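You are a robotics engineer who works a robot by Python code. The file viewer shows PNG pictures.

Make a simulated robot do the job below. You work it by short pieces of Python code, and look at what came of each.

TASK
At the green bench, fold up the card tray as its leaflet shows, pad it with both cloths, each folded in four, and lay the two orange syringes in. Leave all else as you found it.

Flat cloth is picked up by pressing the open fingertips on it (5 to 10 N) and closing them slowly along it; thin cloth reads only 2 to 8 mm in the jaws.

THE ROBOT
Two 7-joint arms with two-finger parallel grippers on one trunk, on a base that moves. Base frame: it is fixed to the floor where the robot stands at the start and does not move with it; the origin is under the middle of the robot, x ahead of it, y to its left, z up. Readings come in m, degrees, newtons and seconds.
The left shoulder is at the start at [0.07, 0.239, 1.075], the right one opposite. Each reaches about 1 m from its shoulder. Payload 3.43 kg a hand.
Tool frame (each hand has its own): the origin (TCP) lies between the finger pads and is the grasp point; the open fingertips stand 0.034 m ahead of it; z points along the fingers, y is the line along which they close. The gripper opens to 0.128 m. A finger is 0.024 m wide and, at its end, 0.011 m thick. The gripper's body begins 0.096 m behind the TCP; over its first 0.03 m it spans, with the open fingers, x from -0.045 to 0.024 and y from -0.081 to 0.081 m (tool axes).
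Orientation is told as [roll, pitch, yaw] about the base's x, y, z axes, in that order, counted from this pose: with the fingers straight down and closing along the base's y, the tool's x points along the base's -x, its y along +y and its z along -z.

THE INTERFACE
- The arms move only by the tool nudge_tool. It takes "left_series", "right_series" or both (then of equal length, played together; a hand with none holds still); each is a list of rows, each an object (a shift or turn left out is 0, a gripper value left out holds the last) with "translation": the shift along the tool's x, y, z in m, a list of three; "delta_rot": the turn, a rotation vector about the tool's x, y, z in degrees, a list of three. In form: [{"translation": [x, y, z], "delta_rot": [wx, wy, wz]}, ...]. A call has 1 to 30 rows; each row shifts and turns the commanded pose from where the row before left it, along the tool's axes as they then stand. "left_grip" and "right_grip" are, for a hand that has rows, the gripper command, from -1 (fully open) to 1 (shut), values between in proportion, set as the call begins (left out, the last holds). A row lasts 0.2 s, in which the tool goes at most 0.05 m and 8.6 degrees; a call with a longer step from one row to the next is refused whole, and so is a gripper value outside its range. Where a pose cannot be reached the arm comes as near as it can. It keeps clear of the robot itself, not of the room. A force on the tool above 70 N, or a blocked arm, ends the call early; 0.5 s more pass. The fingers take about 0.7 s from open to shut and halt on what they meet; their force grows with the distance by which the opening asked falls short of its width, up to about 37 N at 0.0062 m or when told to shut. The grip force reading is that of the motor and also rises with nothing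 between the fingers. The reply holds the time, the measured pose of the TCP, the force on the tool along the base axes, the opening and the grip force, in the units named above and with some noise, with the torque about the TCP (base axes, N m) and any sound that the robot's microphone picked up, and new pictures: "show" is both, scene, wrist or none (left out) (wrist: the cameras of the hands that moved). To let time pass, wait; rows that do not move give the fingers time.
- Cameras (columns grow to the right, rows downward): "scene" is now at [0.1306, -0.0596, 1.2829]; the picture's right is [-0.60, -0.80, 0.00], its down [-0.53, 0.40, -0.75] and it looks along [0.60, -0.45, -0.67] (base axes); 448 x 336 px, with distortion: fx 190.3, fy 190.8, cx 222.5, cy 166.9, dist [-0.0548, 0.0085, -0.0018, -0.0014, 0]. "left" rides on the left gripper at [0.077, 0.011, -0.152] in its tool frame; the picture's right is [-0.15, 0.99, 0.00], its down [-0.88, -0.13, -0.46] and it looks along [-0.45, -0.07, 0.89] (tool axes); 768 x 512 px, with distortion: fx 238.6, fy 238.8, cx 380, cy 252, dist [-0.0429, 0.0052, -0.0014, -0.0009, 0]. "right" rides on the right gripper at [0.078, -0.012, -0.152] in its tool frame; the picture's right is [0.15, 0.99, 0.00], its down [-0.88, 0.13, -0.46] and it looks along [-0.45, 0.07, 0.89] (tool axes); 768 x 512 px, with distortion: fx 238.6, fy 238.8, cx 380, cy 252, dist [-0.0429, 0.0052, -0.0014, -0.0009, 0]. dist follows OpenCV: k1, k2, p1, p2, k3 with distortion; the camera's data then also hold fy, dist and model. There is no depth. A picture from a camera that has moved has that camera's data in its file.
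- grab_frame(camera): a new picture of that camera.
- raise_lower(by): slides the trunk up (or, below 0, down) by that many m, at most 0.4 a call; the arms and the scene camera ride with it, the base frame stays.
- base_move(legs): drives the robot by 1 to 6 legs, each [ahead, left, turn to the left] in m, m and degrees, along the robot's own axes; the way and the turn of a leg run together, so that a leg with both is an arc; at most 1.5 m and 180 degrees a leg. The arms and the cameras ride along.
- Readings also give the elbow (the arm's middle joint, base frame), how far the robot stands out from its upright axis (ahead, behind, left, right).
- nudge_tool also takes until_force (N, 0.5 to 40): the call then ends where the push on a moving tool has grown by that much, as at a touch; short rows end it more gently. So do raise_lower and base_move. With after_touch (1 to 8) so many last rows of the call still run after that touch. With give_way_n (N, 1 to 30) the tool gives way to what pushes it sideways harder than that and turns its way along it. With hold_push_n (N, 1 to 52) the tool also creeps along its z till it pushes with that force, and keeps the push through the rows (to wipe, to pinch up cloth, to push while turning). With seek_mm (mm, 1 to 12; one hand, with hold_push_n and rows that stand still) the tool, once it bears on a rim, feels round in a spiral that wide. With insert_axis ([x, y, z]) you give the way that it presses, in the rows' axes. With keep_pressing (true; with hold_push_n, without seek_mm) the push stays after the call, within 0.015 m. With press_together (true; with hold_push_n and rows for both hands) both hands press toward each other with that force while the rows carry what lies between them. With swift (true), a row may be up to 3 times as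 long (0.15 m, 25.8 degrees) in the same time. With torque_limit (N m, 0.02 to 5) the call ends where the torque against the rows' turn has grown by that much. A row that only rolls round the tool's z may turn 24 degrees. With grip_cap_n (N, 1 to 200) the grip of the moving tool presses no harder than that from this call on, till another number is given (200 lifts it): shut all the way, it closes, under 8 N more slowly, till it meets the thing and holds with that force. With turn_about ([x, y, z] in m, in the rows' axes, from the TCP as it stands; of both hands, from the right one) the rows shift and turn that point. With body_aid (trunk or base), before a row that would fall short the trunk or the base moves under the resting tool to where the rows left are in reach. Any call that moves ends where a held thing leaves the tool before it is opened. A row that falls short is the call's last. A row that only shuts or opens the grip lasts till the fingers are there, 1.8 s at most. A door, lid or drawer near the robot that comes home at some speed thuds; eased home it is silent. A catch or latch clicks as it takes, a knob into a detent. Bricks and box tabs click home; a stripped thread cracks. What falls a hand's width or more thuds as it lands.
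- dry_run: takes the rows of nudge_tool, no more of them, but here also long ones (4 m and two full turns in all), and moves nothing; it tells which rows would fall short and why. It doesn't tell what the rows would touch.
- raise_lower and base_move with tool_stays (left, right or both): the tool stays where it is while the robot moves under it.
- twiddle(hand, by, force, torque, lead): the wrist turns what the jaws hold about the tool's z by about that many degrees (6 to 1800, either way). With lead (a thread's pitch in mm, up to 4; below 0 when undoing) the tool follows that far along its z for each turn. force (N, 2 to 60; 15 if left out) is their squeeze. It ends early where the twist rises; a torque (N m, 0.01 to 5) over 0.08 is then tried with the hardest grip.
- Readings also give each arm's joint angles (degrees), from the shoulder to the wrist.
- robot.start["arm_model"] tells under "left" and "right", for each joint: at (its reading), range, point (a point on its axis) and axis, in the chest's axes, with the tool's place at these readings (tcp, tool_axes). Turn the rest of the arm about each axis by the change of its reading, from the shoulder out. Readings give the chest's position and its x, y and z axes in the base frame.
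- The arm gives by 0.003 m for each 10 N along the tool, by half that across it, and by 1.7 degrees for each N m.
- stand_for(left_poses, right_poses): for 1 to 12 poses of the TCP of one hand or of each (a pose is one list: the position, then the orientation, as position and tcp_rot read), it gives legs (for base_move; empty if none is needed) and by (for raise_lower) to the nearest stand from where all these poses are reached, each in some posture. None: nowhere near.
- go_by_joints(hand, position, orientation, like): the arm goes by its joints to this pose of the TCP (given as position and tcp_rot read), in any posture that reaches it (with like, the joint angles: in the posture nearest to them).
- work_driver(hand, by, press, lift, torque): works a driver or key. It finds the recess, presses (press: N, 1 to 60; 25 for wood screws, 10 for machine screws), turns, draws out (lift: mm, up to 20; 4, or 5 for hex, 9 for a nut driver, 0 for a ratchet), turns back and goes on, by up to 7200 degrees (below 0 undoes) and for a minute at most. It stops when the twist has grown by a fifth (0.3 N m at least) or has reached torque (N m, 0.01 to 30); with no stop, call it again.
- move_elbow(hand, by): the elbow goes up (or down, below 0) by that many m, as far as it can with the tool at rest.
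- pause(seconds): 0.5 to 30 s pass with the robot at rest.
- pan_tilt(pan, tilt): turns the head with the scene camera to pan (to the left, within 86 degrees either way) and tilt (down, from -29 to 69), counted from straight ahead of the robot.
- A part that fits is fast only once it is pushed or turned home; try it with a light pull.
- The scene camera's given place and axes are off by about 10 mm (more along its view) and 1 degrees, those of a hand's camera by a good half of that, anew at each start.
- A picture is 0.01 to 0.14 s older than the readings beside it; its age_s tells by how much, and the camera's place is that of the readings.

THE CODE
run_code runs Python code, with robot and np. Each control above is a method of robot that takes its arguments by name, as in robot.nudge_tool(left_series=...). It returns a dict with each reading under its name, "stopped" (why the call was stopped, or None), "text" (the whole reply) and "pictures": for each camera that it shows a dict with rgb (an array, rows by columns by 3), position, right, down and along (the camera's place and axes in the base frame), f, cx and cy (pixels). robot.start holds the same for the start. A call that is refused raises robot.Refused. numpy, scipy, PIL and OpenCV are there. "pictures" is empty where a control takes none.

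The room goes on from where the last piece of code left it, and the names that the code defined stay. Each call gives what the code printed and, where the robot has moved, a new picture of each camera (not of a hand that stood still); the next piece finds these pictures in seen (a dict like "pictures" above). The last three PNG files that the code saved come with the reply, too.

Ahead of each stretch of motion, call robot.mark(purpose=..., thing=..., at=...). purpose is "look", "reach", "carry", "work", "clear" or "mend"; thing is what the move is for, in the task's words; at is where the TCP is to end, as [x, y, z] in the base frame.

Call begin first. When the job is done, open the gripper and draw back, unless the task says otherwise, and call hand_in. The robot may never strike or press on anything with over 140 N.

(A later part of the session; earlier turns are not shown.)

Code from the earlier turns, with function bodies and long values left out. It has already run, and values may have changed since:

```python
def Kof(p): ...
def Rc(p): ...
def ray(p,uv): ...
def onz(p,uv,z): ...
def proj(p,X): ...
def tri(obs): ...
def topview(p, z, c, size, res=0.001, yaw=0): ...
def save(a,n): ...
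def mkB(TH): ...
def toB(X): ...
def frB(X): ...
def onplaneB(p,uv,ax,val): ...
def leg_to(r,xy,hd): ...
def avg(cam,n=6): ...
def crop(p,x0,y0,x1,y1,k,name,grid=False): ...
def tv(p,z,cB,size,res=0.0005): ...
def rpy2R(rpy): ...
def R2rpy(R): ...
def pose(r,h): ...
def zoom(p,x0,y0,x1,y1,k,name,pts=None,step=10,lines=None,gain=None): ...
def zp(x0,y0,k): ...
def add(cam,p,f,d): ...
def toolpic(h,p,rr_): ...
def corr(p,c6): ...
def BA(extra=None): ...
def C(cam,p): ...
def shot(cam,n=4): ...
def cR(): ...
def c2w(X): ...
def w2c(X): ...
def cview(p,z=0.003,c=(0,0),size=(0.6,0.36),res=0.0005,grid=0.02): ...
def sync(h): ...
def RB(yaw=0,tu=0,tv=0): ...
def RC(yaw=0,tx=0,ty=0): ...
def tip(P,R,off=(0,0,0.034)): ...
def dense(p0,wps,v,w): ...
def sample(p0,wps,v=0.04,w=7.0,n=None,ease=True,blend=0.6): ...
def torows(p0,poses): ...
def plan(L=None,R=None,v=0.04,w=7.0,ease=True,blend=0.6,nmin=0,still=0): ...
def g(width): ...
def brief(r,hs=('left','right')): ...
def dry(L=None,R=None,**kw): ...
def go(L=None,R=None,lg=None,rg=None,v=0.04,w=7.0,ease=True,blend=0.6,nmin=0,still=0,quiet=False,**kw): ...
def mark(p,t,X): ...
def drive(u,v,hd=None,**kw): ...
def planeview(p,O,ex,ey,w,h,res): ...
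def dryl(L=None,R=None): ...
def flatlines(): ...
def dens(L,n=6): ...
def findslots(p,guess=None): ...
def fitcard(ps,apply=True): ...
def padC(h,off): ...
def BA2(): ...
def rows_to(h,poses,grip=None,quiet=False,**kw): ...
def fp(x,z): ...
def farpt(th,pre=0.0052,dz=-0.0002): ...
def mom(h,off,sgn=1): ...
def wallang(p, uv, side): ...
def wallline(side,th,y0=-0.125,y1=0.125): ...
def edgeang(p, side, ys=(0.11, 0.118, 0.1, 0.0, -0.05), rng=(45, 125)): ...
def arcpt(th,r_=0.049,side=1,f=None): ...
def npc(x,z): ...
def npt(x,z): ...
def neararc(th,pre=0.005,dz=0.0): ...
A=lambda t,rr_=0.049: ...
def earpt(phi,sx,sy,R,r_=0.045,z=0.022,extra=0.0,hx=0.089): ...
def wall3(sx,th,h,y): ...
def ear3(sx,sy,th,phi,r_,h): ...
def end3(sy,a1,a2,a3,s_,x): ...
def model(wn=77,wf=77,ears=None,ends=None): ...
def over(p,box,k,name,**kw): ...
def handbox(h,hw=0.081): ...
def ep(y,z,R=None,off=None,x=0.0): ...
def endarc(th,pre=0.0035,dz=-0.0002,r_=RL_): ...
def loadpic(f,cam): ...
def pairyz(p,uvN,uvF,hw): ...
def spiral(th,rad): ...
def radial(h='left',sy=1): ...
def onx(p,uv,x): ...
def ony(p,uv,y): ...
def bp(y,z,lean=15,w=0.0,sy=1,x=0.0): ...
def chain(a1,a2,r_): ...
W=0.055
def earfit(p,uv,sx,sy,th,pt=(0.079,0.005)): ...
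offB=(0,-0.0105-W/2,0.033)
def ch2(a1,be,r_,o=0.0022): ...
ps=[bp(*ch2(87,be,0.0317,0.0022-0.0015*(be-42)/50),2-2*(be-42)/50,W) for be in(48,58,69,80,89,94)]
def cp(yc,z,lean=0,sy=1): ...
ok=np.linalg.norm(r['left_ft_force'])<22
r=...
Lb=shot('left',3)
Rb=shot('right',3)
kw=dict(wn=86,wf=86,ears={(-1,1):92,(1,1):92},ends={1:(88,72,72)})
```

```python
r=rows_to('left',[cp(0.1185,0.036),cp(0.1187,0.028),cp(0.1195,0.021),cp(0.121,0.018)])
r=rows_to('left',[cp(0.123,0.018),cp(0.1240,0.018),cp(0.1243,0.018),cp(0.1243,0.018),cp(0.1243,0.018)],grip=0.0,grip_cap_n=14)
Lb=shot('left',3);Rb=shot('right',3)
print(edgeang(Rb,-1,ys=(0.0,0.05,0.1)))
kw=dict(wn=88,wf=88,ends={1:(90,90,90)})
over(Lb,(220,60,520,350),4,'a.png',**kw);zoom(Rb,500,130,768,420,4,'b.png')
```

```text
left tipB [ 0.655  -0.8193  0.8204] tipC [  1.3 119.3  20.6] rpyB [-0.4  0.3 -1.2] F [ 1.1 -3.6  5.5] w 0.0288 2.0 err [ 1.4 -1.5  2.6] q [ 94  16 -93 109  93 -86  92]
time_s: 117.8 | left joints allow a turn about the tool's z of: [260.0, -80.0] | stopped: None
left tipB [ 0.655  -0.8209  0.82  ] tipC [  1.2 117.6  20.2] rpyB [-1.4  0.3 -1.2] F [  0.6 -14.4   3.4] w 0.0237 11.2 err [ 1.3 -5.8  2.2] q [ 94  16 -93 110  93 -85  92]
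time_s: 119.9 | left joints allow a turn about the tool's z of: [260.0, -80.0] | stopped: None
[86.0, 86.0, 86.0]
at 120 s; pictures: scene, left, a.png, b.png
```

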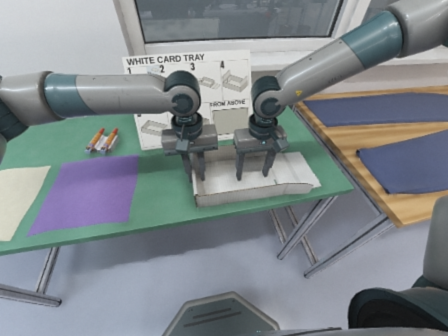

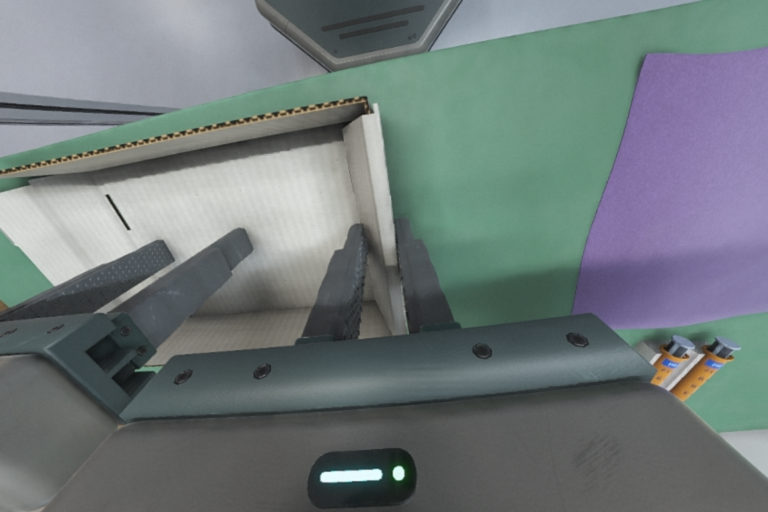

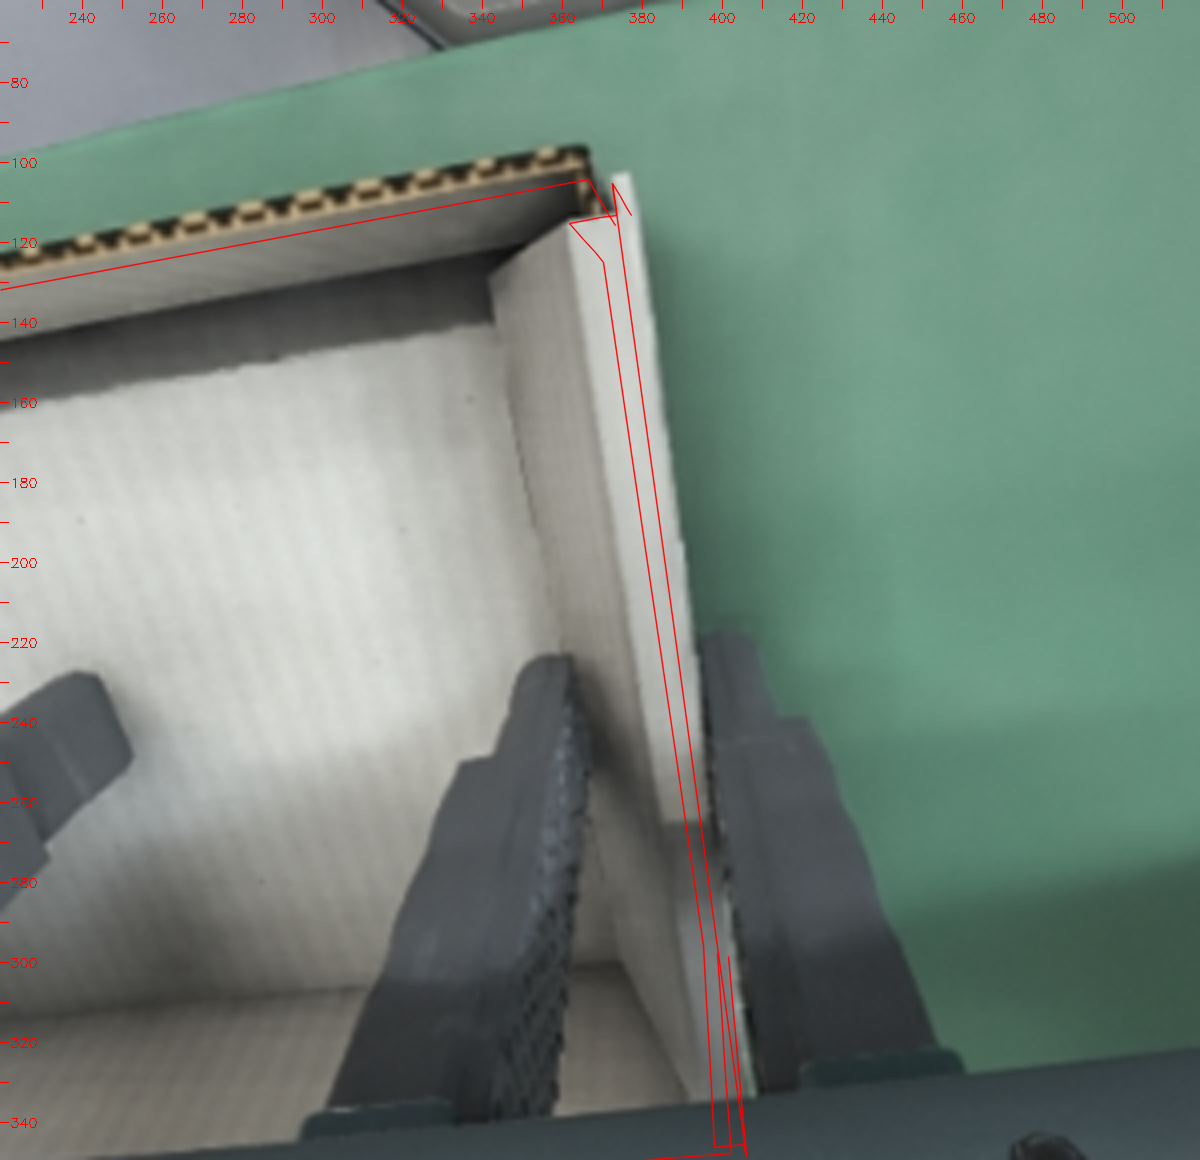

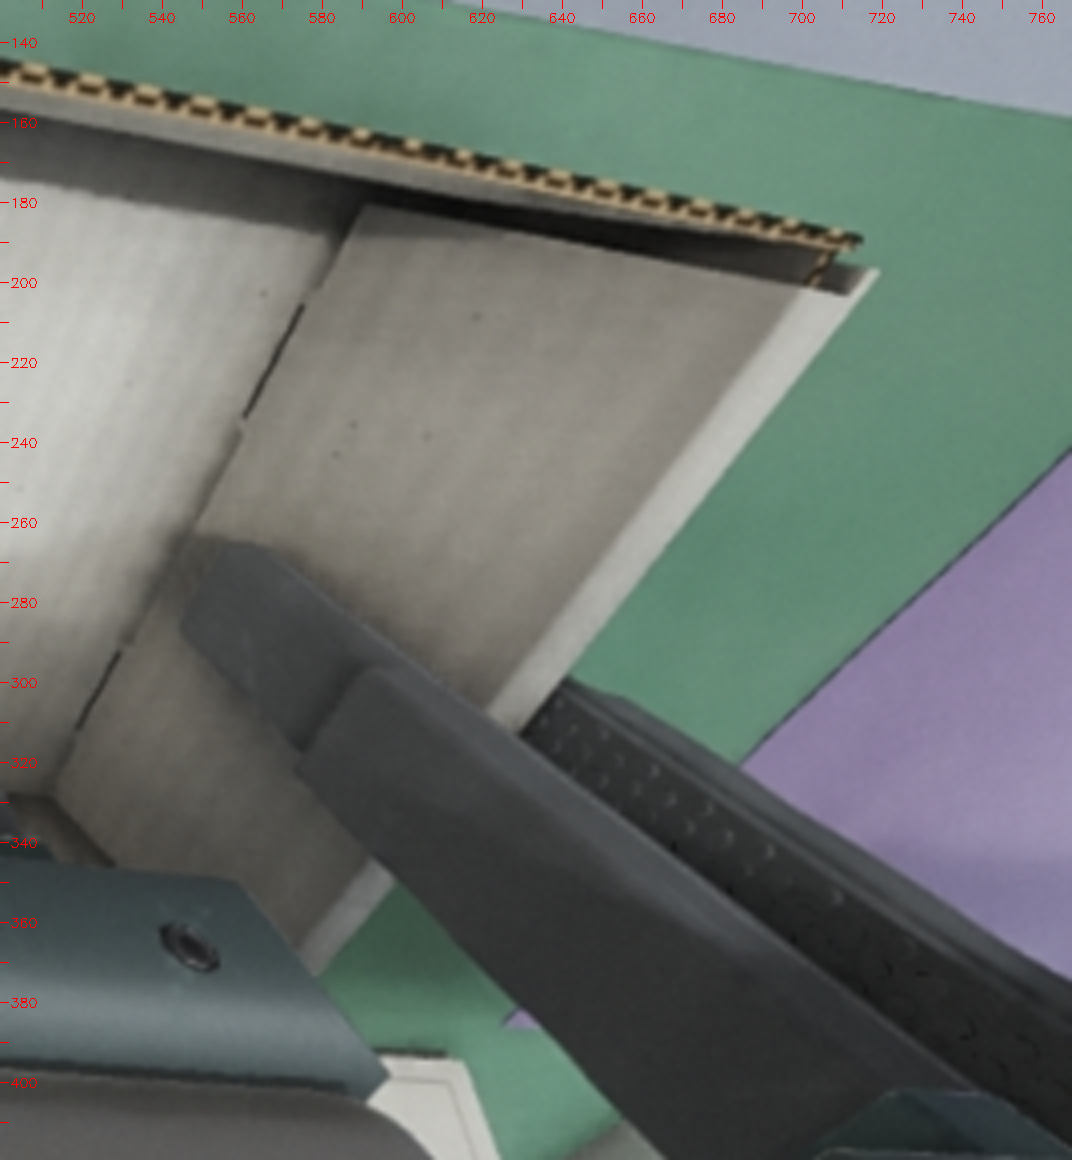

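```python
r=rows_to('left',[cp(0.1243,0.021),cp(0.1243,0.0235),cp(0.1243,0.025),cp(0.1243,0.025),cp(0.1243,0.025),cp(0.1243,0.025)],grip=0.0,grip_cap_n=24); brief(r,('right',))
Lb=shot('left',3);Rb=shot('right',3)
zoom(Lb,280,80,460,350,4,'a.png');zoom(Rb,500,130,768,420,4,'b.png')
```

```text
left tipB [ 0.655  -0.8137  0.8224] tipC [  1.1 124.9  22.6] rpyB [-0.1  0.5 -1. ] F [-0.3 -0.5 -8.1] w 0.0087 23.9 err [ 1.4  0.6 -2.4] q [ 95  16 -94 110  94 -86  92]
time_s: 121.4 | left joints allow a turn about the tool's z of: [260.0, -80.0] | stopped: None
right tipB [ 0.6487 -0.9921  0.8027] tipC [ -2.3 -53.6   2.9] rpyB [ 0.  -0.4 -0.5] F [-0.7  0.1 32.1] w 0.0753 0.0 err [1.3 2.7 0. ] q [ -58  146   46  124  -80   56 -103]
time_s: 121.4 | left joints allow a turn about the tool's z of: [260.0, -80.0] | stopped: None
at 121 s; pictures: scene, left, a.png, b.png
```

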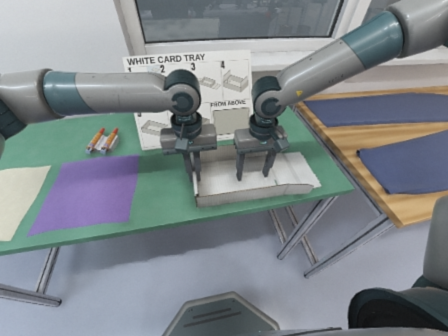

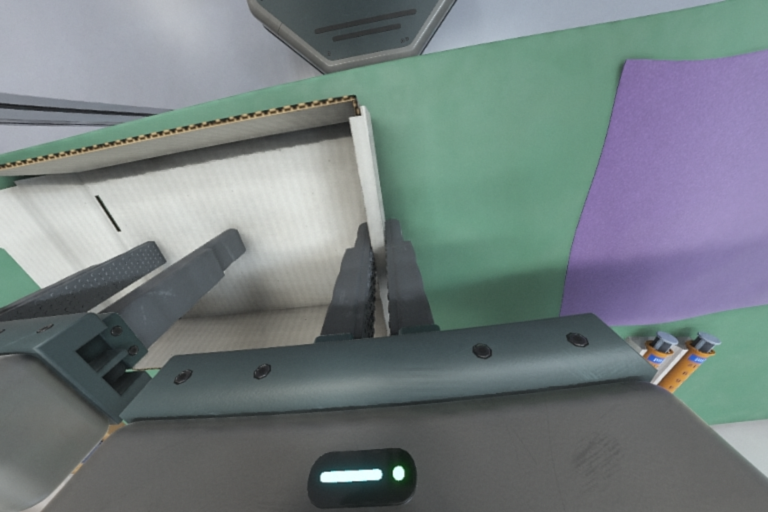

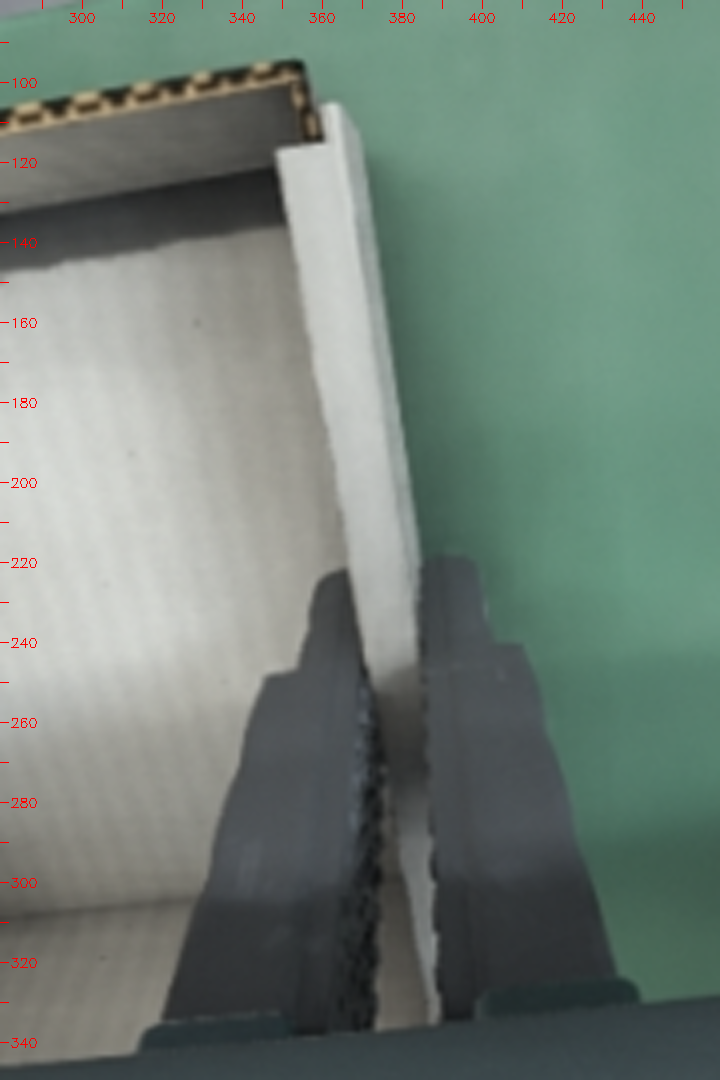

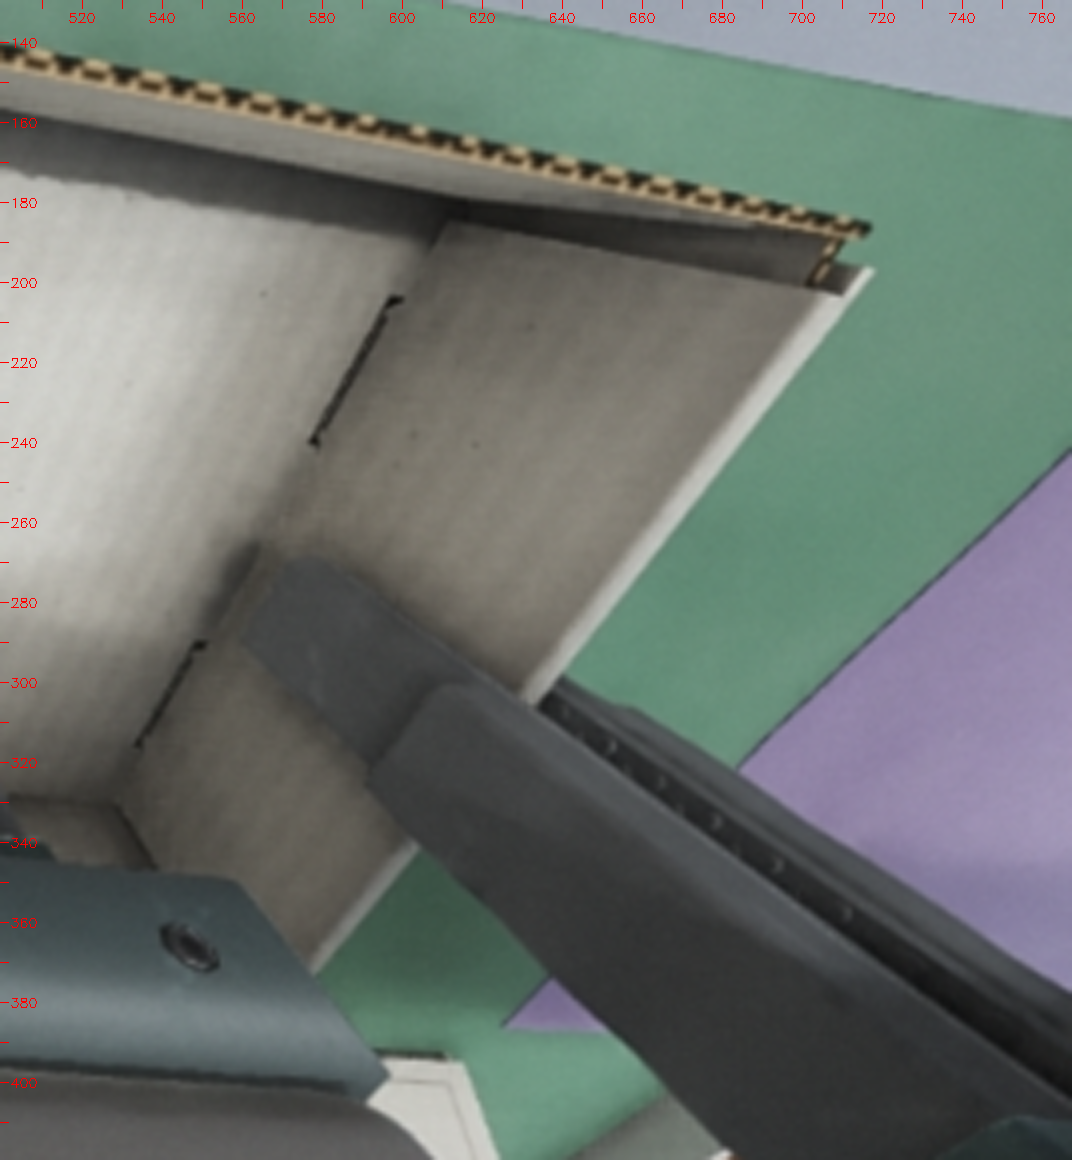

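```python
r=rows_to('left',[cp(0.1243,0.022),cp(0.1243,0.019),cp(0.1243,0.016),cp(0.1243,0.0135),cp(0.1243,0.012),cp(0.1243,0.012)],grip=0.0,grip_cap_n=16)
Lb=shot('left',3);Rb=shot('right',3)
zoom(Lb,280,80,460,350,4,'a.png');zoom(Rb,500,130,768,420,4,'b.png')
```

```text
left tipB [ 0.655  -0.8137  0.8221] tipC [  1.2 124.9  22.3] rpyB [-0.1  0.4 -1. ] F [-2.4  2.7 20.5] w 0.0087 23.9 err [ 1.4  0.6 10.3] q [ 95  16 -94 109  94 -86  92]
time_s: 122.7 | left joints allow a turn about the tool's z of: [260.0, -80.0] | stopped: None
at 123 s; pictures: scene, a.png, b.png
```

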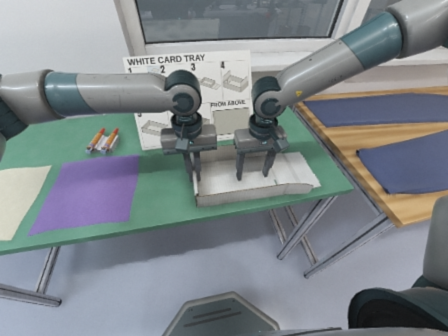

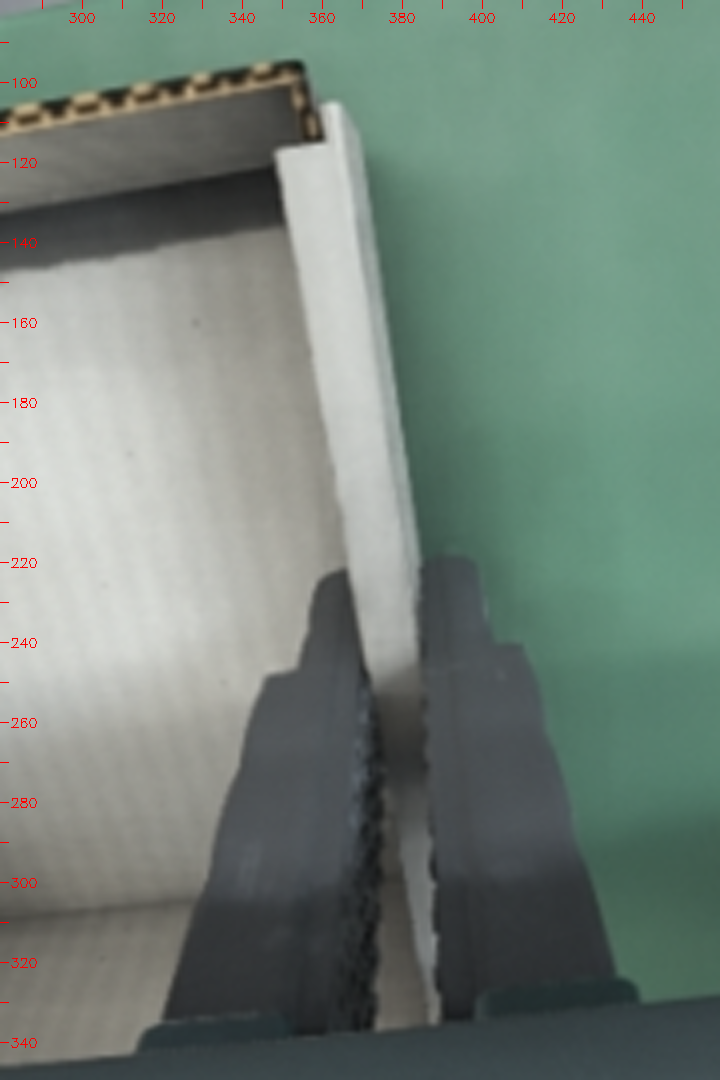

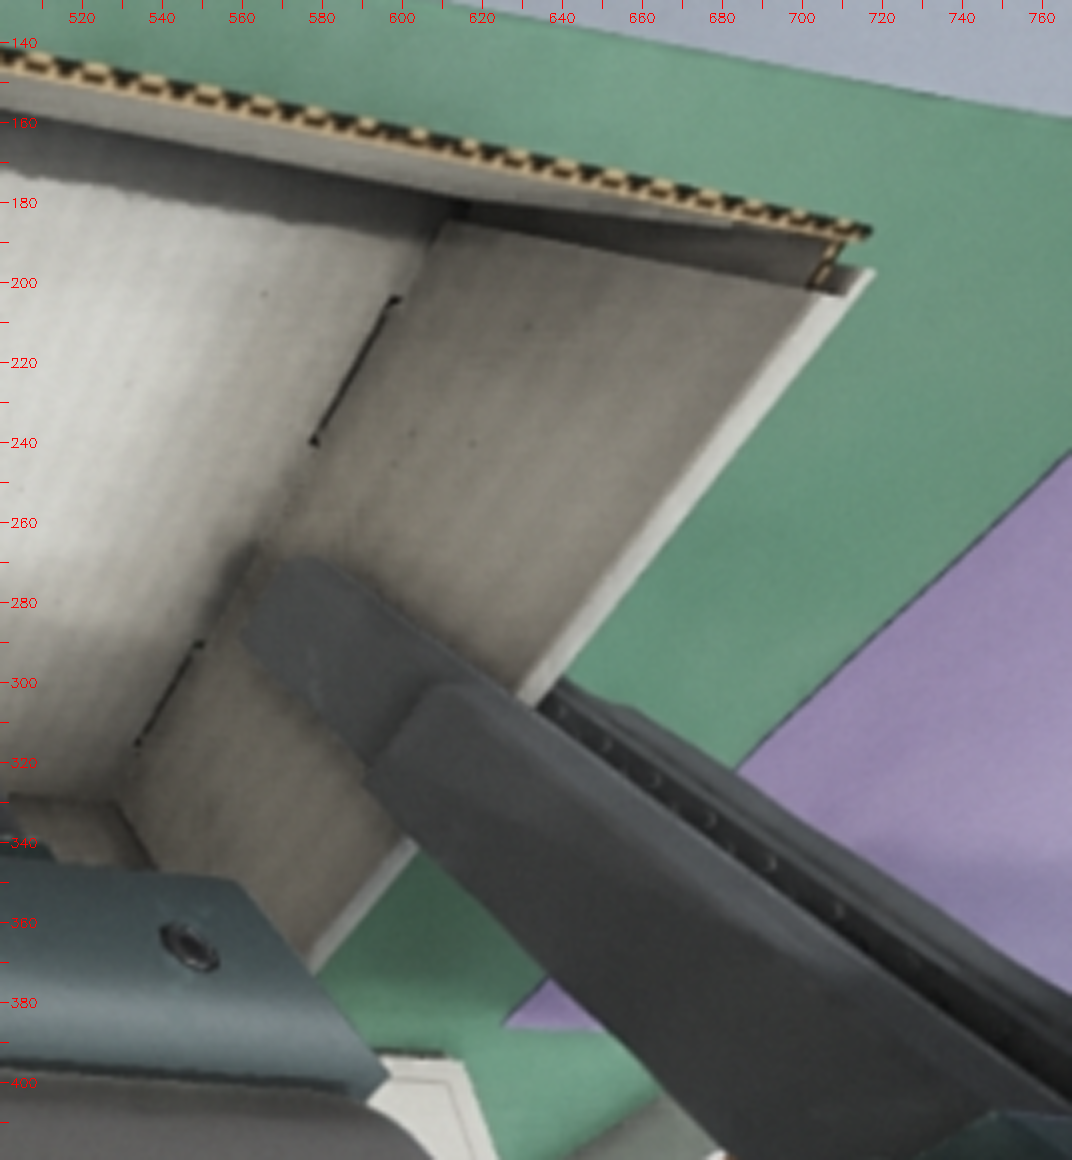

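```python
r=rows_to('left',[cp(0.1275,0.016),cp(0.1285,0.016)],quiet=True); brief(r,('left',))
r=rows_to('left',[cp(0.1285,0.016),cp(0.1285,0.015),cp(0.1285,0.014),cp(0.1285,0.014)],grip=0.0125,grip_cap_n=16)
Lb=shot('left',3);Rb=shot('right',3)
zoom(Lb,280,80,460,350,4,'a.png');zoom(Rb,500,130,768,420,4,'b.png')
```

```text
left tipB [ 0.655  -0.8136  0.8217] tipC [  1.1 125.   21.9] rpyB [-0.2  0.4 -1. ] F [-1.8 -7.6 11.8] w 0.0087 23.8 err [ 1.3 -3.4  5.9] q [ 95  16 -94 110  94 -86  92]
time_s: 123.8 | left joints allow a turn about the tool's z of: [260.0, -80.0] | stopped: None
left tipB [ 0.6553 -0.8119  0.816 ] tipC [  1.4 126.7  16.2] rpyB [-0.4  0.4 -1. ] F [ 1.1 -3.6  3.2] w 0.0135 2.5 err [ 1.7 -1.5  2.2] q [ 94  17 -94 110  93 -86  92]
time_s: 125.7 | left joints allow a turn about the tool's z of: [260.0, -80.0] | stopped: None
at 126 s; pictures: scene, left, a.png, b.png
```

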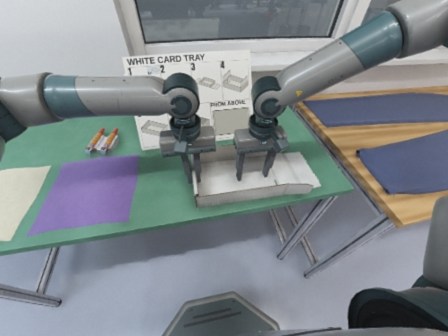

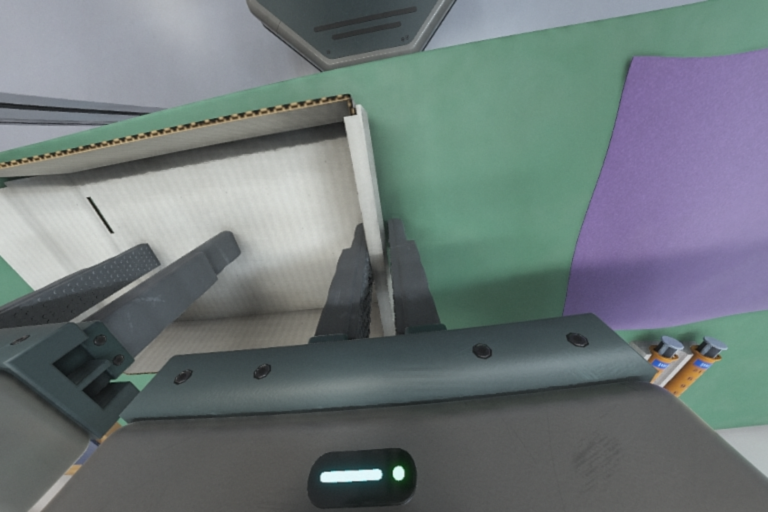

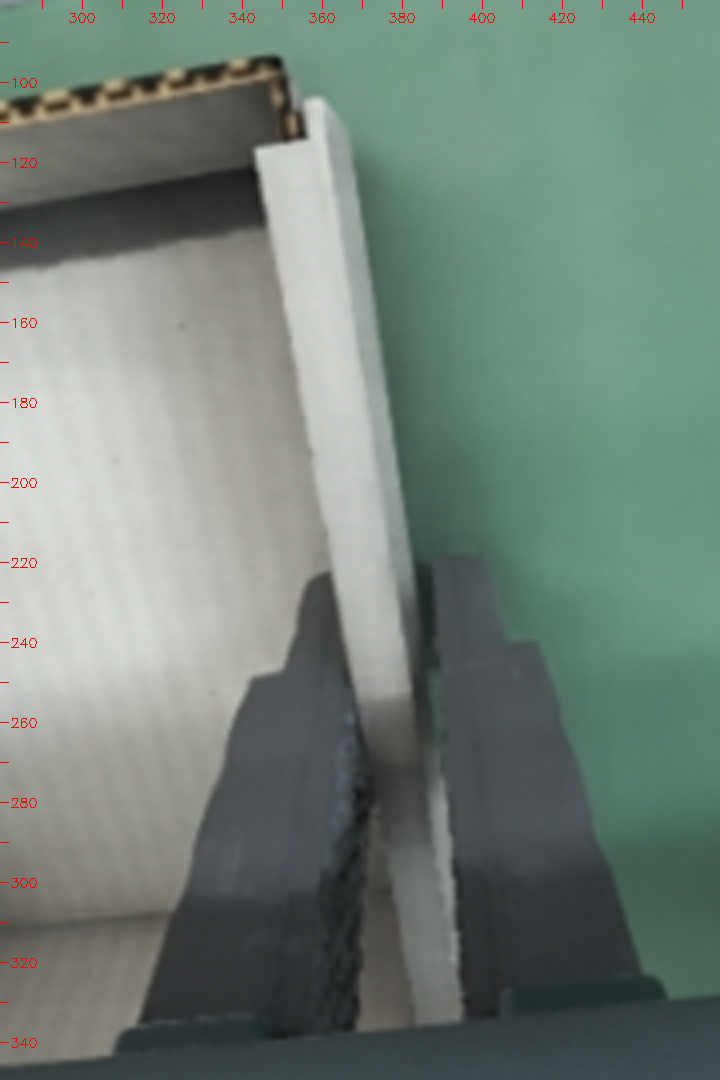

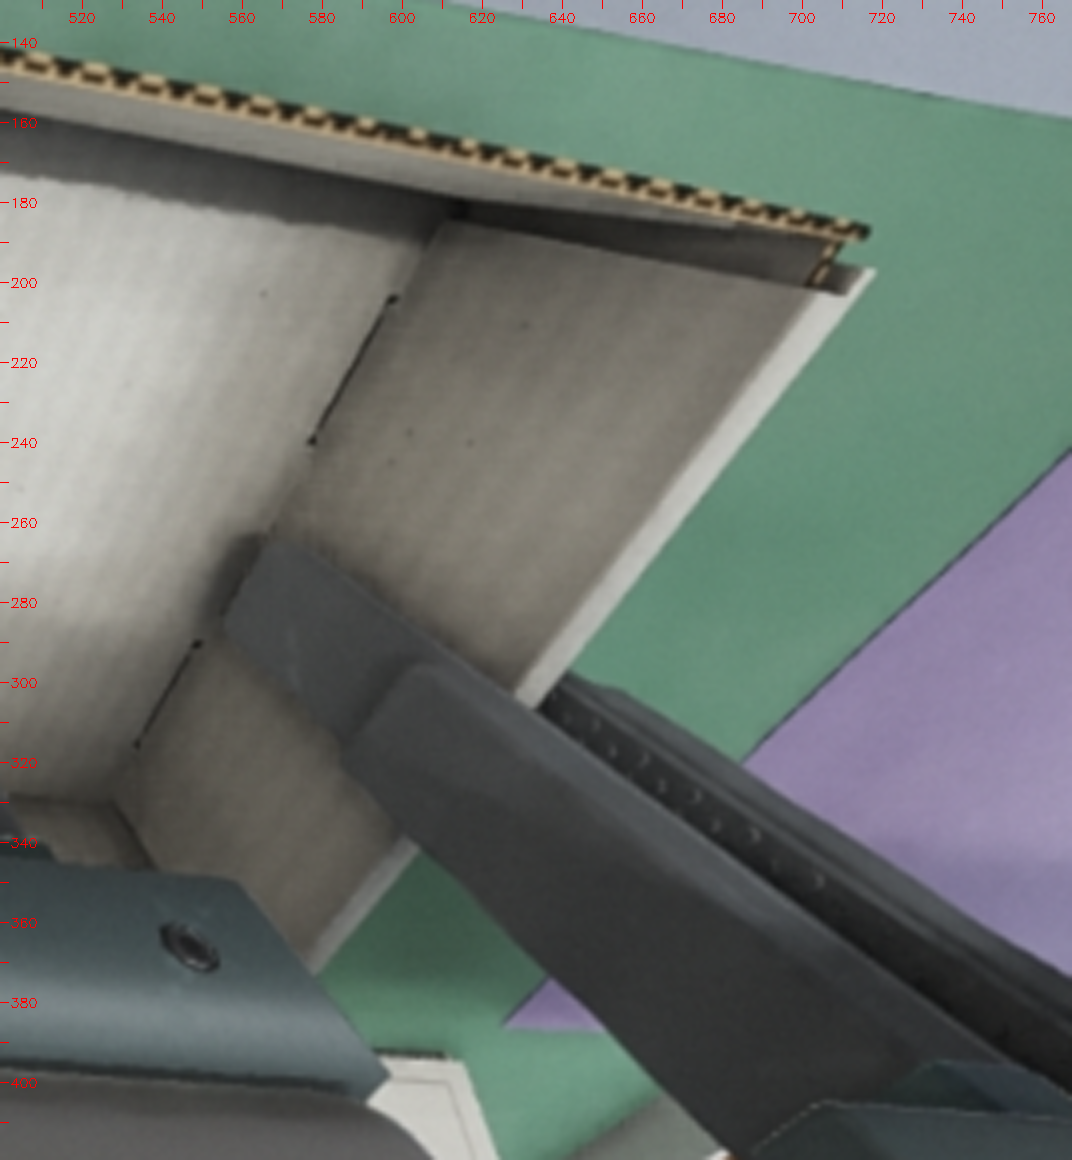

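```python
print(r['text'][-400:])
Rb=shot('right',10);Lb=shot('left',6)
zoom(Rb,565,175,635,255,14,'a.png',gain=(10,200),lines=[proj(Rb,[c2w([x,y,0.003]) for x,y in [(-.0275,.1195),(-.0615,.1195),(-.0615,.1235)]])])
zoom(Rb,685,175,730,220,20,'b.png')
zoom(Lb,330,85,380,135,18,'c.png')
```

```text
55.7, -102.7]
right_elbow: [0.198, -1.358, 1.258]
left joints allow a turn about the tool's z of: [260.0, -80.0]
trunk travel left (down, up): [-0.559, 0.381]
robot x, y, heading: [-0.0657, -0.8149, -15.1]
stands out: [0.57, 0.3, 0.39, 0.54]
chest position: [-0.0622, -0.8147, 1.0793]
chest axes: [[0.9648, -0.263, -0.0018], [0.263, 0.9648, 0.0], [0.0018, -0.0005, 1.0]]
head pan, tilt: [-12.1, 48.0]
at 126 s; pictures: a.png, b.png, c.png
```

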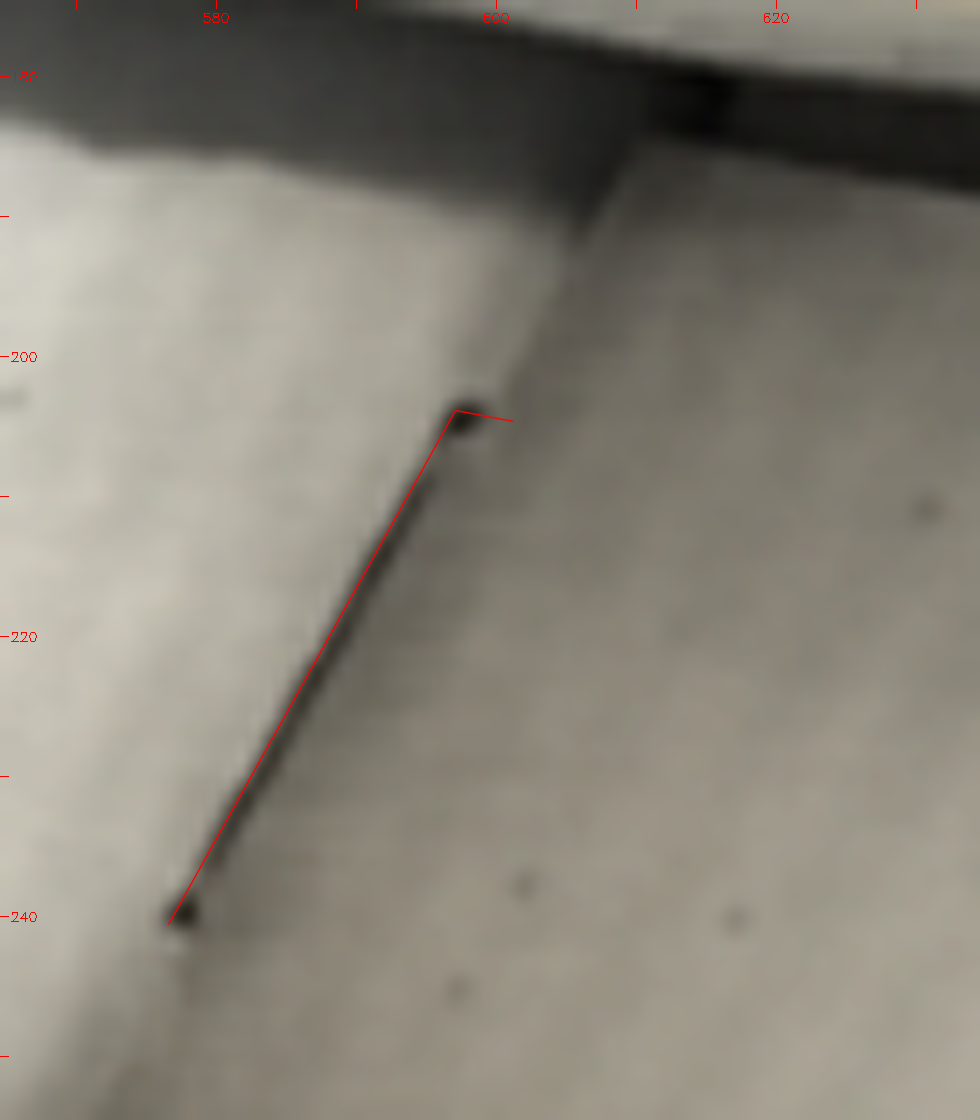

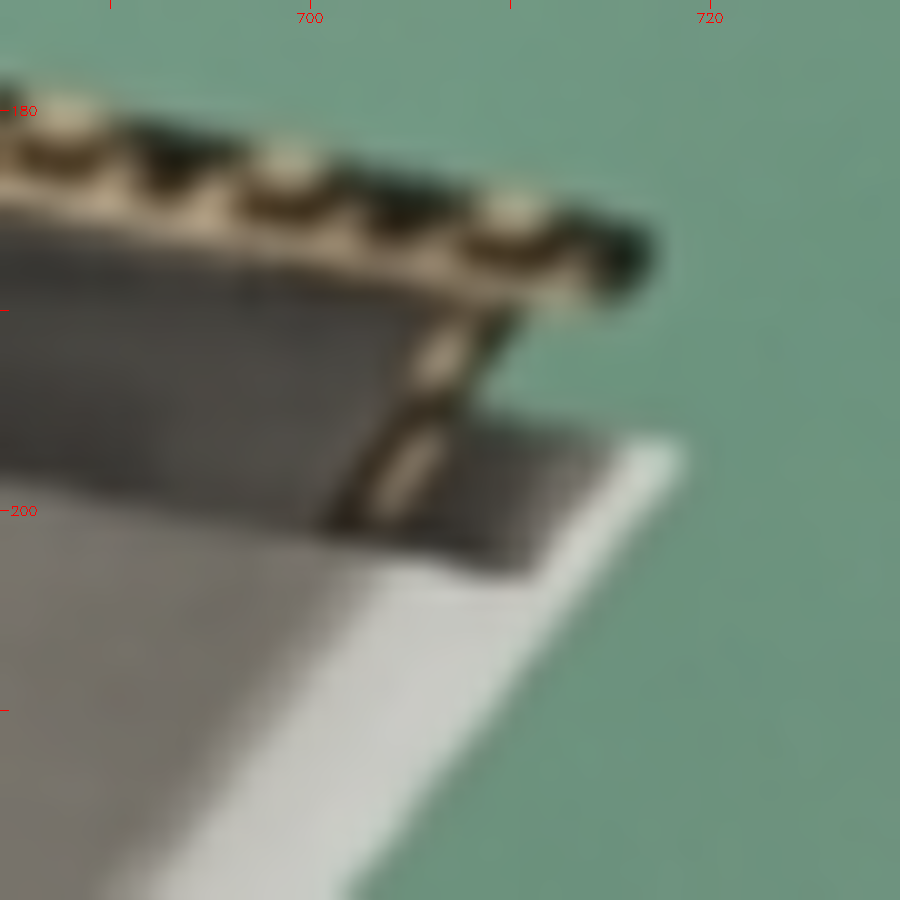

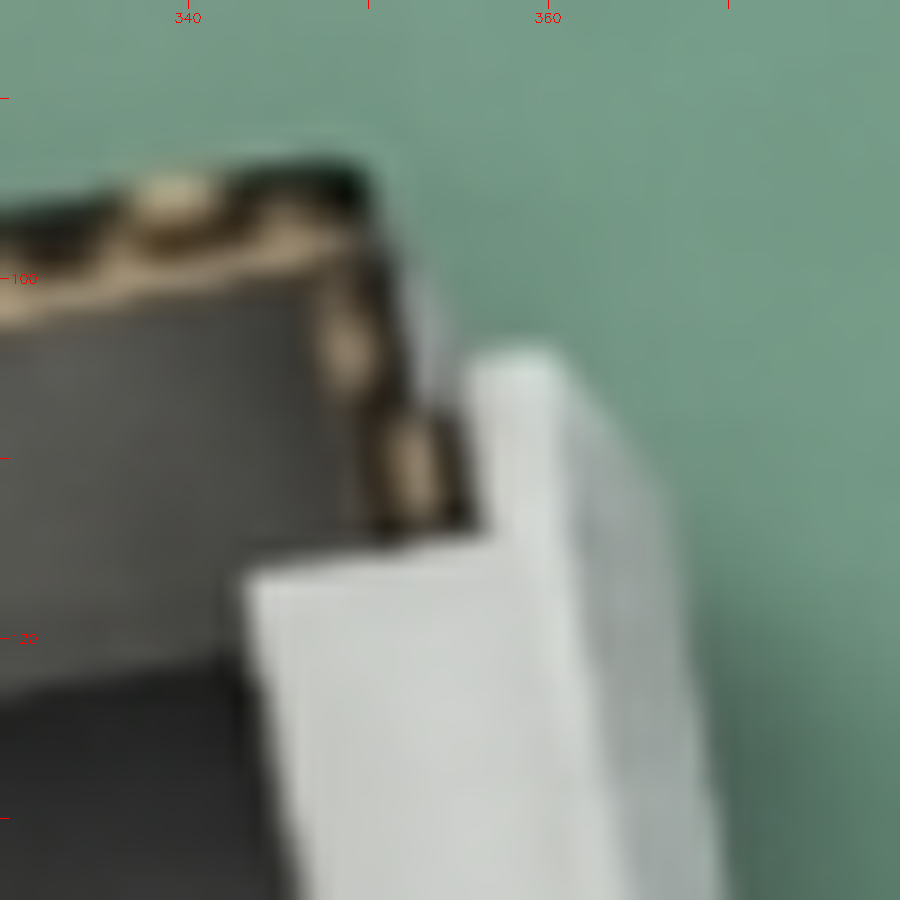

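```python
fl=zp(330,85,18);fr=zp(685,175,20)
for n,a,b in [('inner top',(243,572),(372,560)),('outer top inner edge',(465,358),(625,436)),('outer top outer edge',(555,345),(685,445)),('notch',(487,537),(530,580)),('wall corner',(365,165),(655,235))]:
    X,e=tri([(Lb,fl(*a)),(Rb,fr(*b))]);print(n,(w2c(X)*1000).round(1),e)
fr=zp(565,175,14)
print('inner bottom corner',ony(Rb,fr(640,135),0.120),'line',ony(Rb,fr(330,650),0.120))
```

```text
inner top [-81.5 120.8  66.3] [0.9, 0.8]
outer top inner edge [-85.7 127.5  65. ] [0.7, 0.6]
outer top outer edge [-85.8 129.9  64.8] [0.5, 0.5]
notch [-81.5 127.4  65.4] [0.5, 0.5]
wall corner [-90.8 125.6  63.8] [0.3, 0.3]
inner bottom corner [-78.3011 120.       4.5785] line [-46.3106 120.       3.0244]
at 126 s; pictures: none, as the robot has not moved
```

```python
r=rows_to('left',[cp(0.1265,0.0155),cp(0.1245,0.017),cp(0.1245,0.018),cp(0.1245,0.018)],grip=0.018)
Rb=shot('right',8)
zoom(Rb,565,175,635,255,14,'a.png',gain=(10,200),lines=[proj(Rb,[c2w([x,y,0.003]) for x,y in [(-.0275,.1195),(-.0615,.1195),(-.0615,.1235)]])])
```

```text
left tipB [ 0.655  -0.8135  0.8173] tipC [  1.1 125.1  17.5] rpyB [ 0.1  0.3 -1. ] F [0.9 1.  0.8] w 0.0183 0.0 err [ 1.3  0.5 -0.5] q [ 94  16 -94 110  93 -86  92]
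time_s: 126.6 | left joints allow a turn about the tool's z of: [260.0, -80.0] | stopped: None
at 127 s; pictures: scene, left, a.png
```

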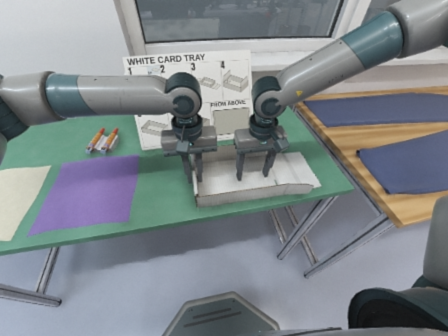

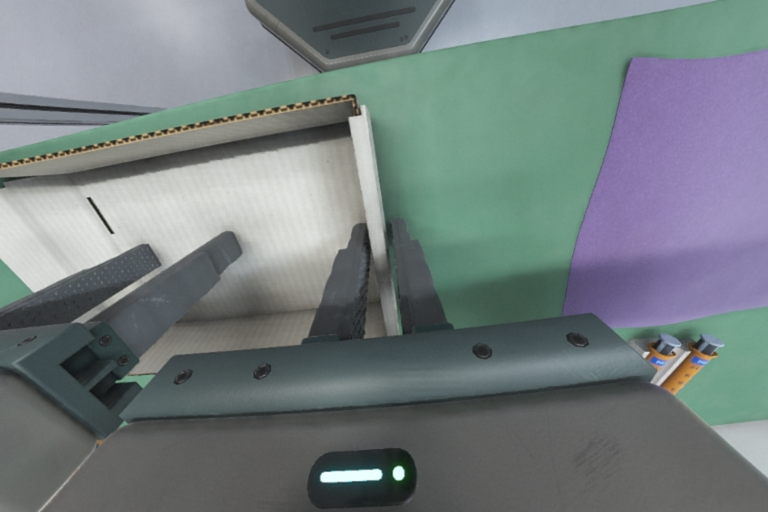

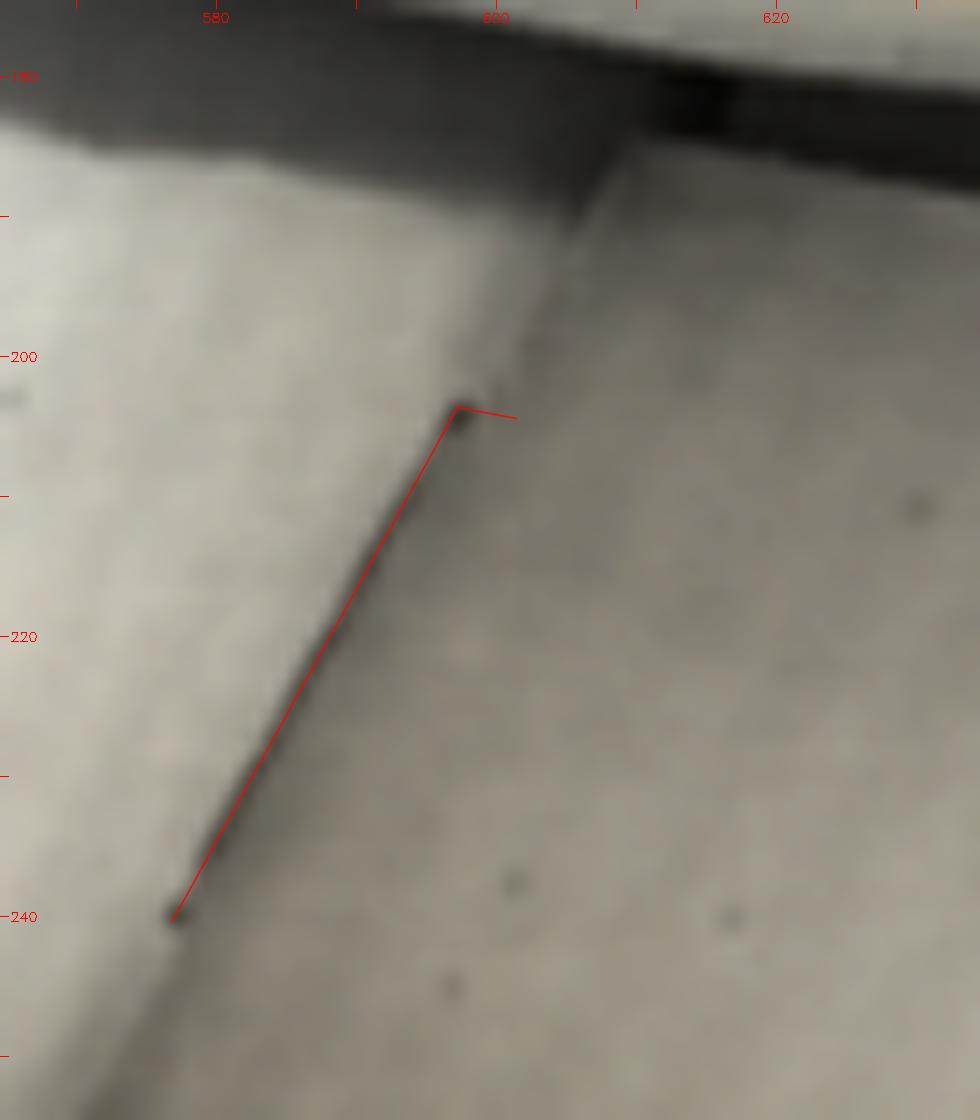

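```python
mark('work','card tray, top of the left end wall',cp(0.1225,0.065))
r=go(L=[cp(0.1245,0.078)],v=0.025,quiet=True)
r=rows_to('left',[cp(0.1225,0.077),cp(0.122,0.073),cp(0.122,0.069),cp(0.122,0.067)],grip=0.001,quiet=True)
r=rows_to('left',[cp(0.122,0.064),cp(0.122,0.061),cp(0.122,0.058),cp(0.122,0.056),cp(0.122,0.055),cp(0.122,0.055)]); print(r['text'].split('\n')[-3:])
Rb=shot('right',8)
zoom(Rb,565,175,635,255,14,'a.png',gain=(10,200),lines=[proj(Rb,[c2w([x,y,0.003]) for x,y in [(-.0275,.1195),(-.0615,.1195),(-.0615,.1235)]])])
```

```text
left tipB [ 0.6554 -0.8171  0.8654] tipC [  1.6 121.4  65.6] rpyB [-0.2  0.1 -1. ] F [-1.7  0.6 23. ] w 0.0 15.7 err [ 1.7 -0.5 10.6] q [ 98  16 -90 108  98 -89  92]
time_s: 130.4 | left joints allow a turn about the tool's z of: [260.0, -80.0] | heard: click, click | stopped: None
['chest axes: [[0.9648, -0.2628, -0.0003], [0.2628, 0.9648, -0.0003], [0.0004, 0.0002, 1.0]]', 'head pan, tilt: [-12.1, 48.0]', 'heard: click, click']
at 131 s; pictures: scene, left, a.png
```

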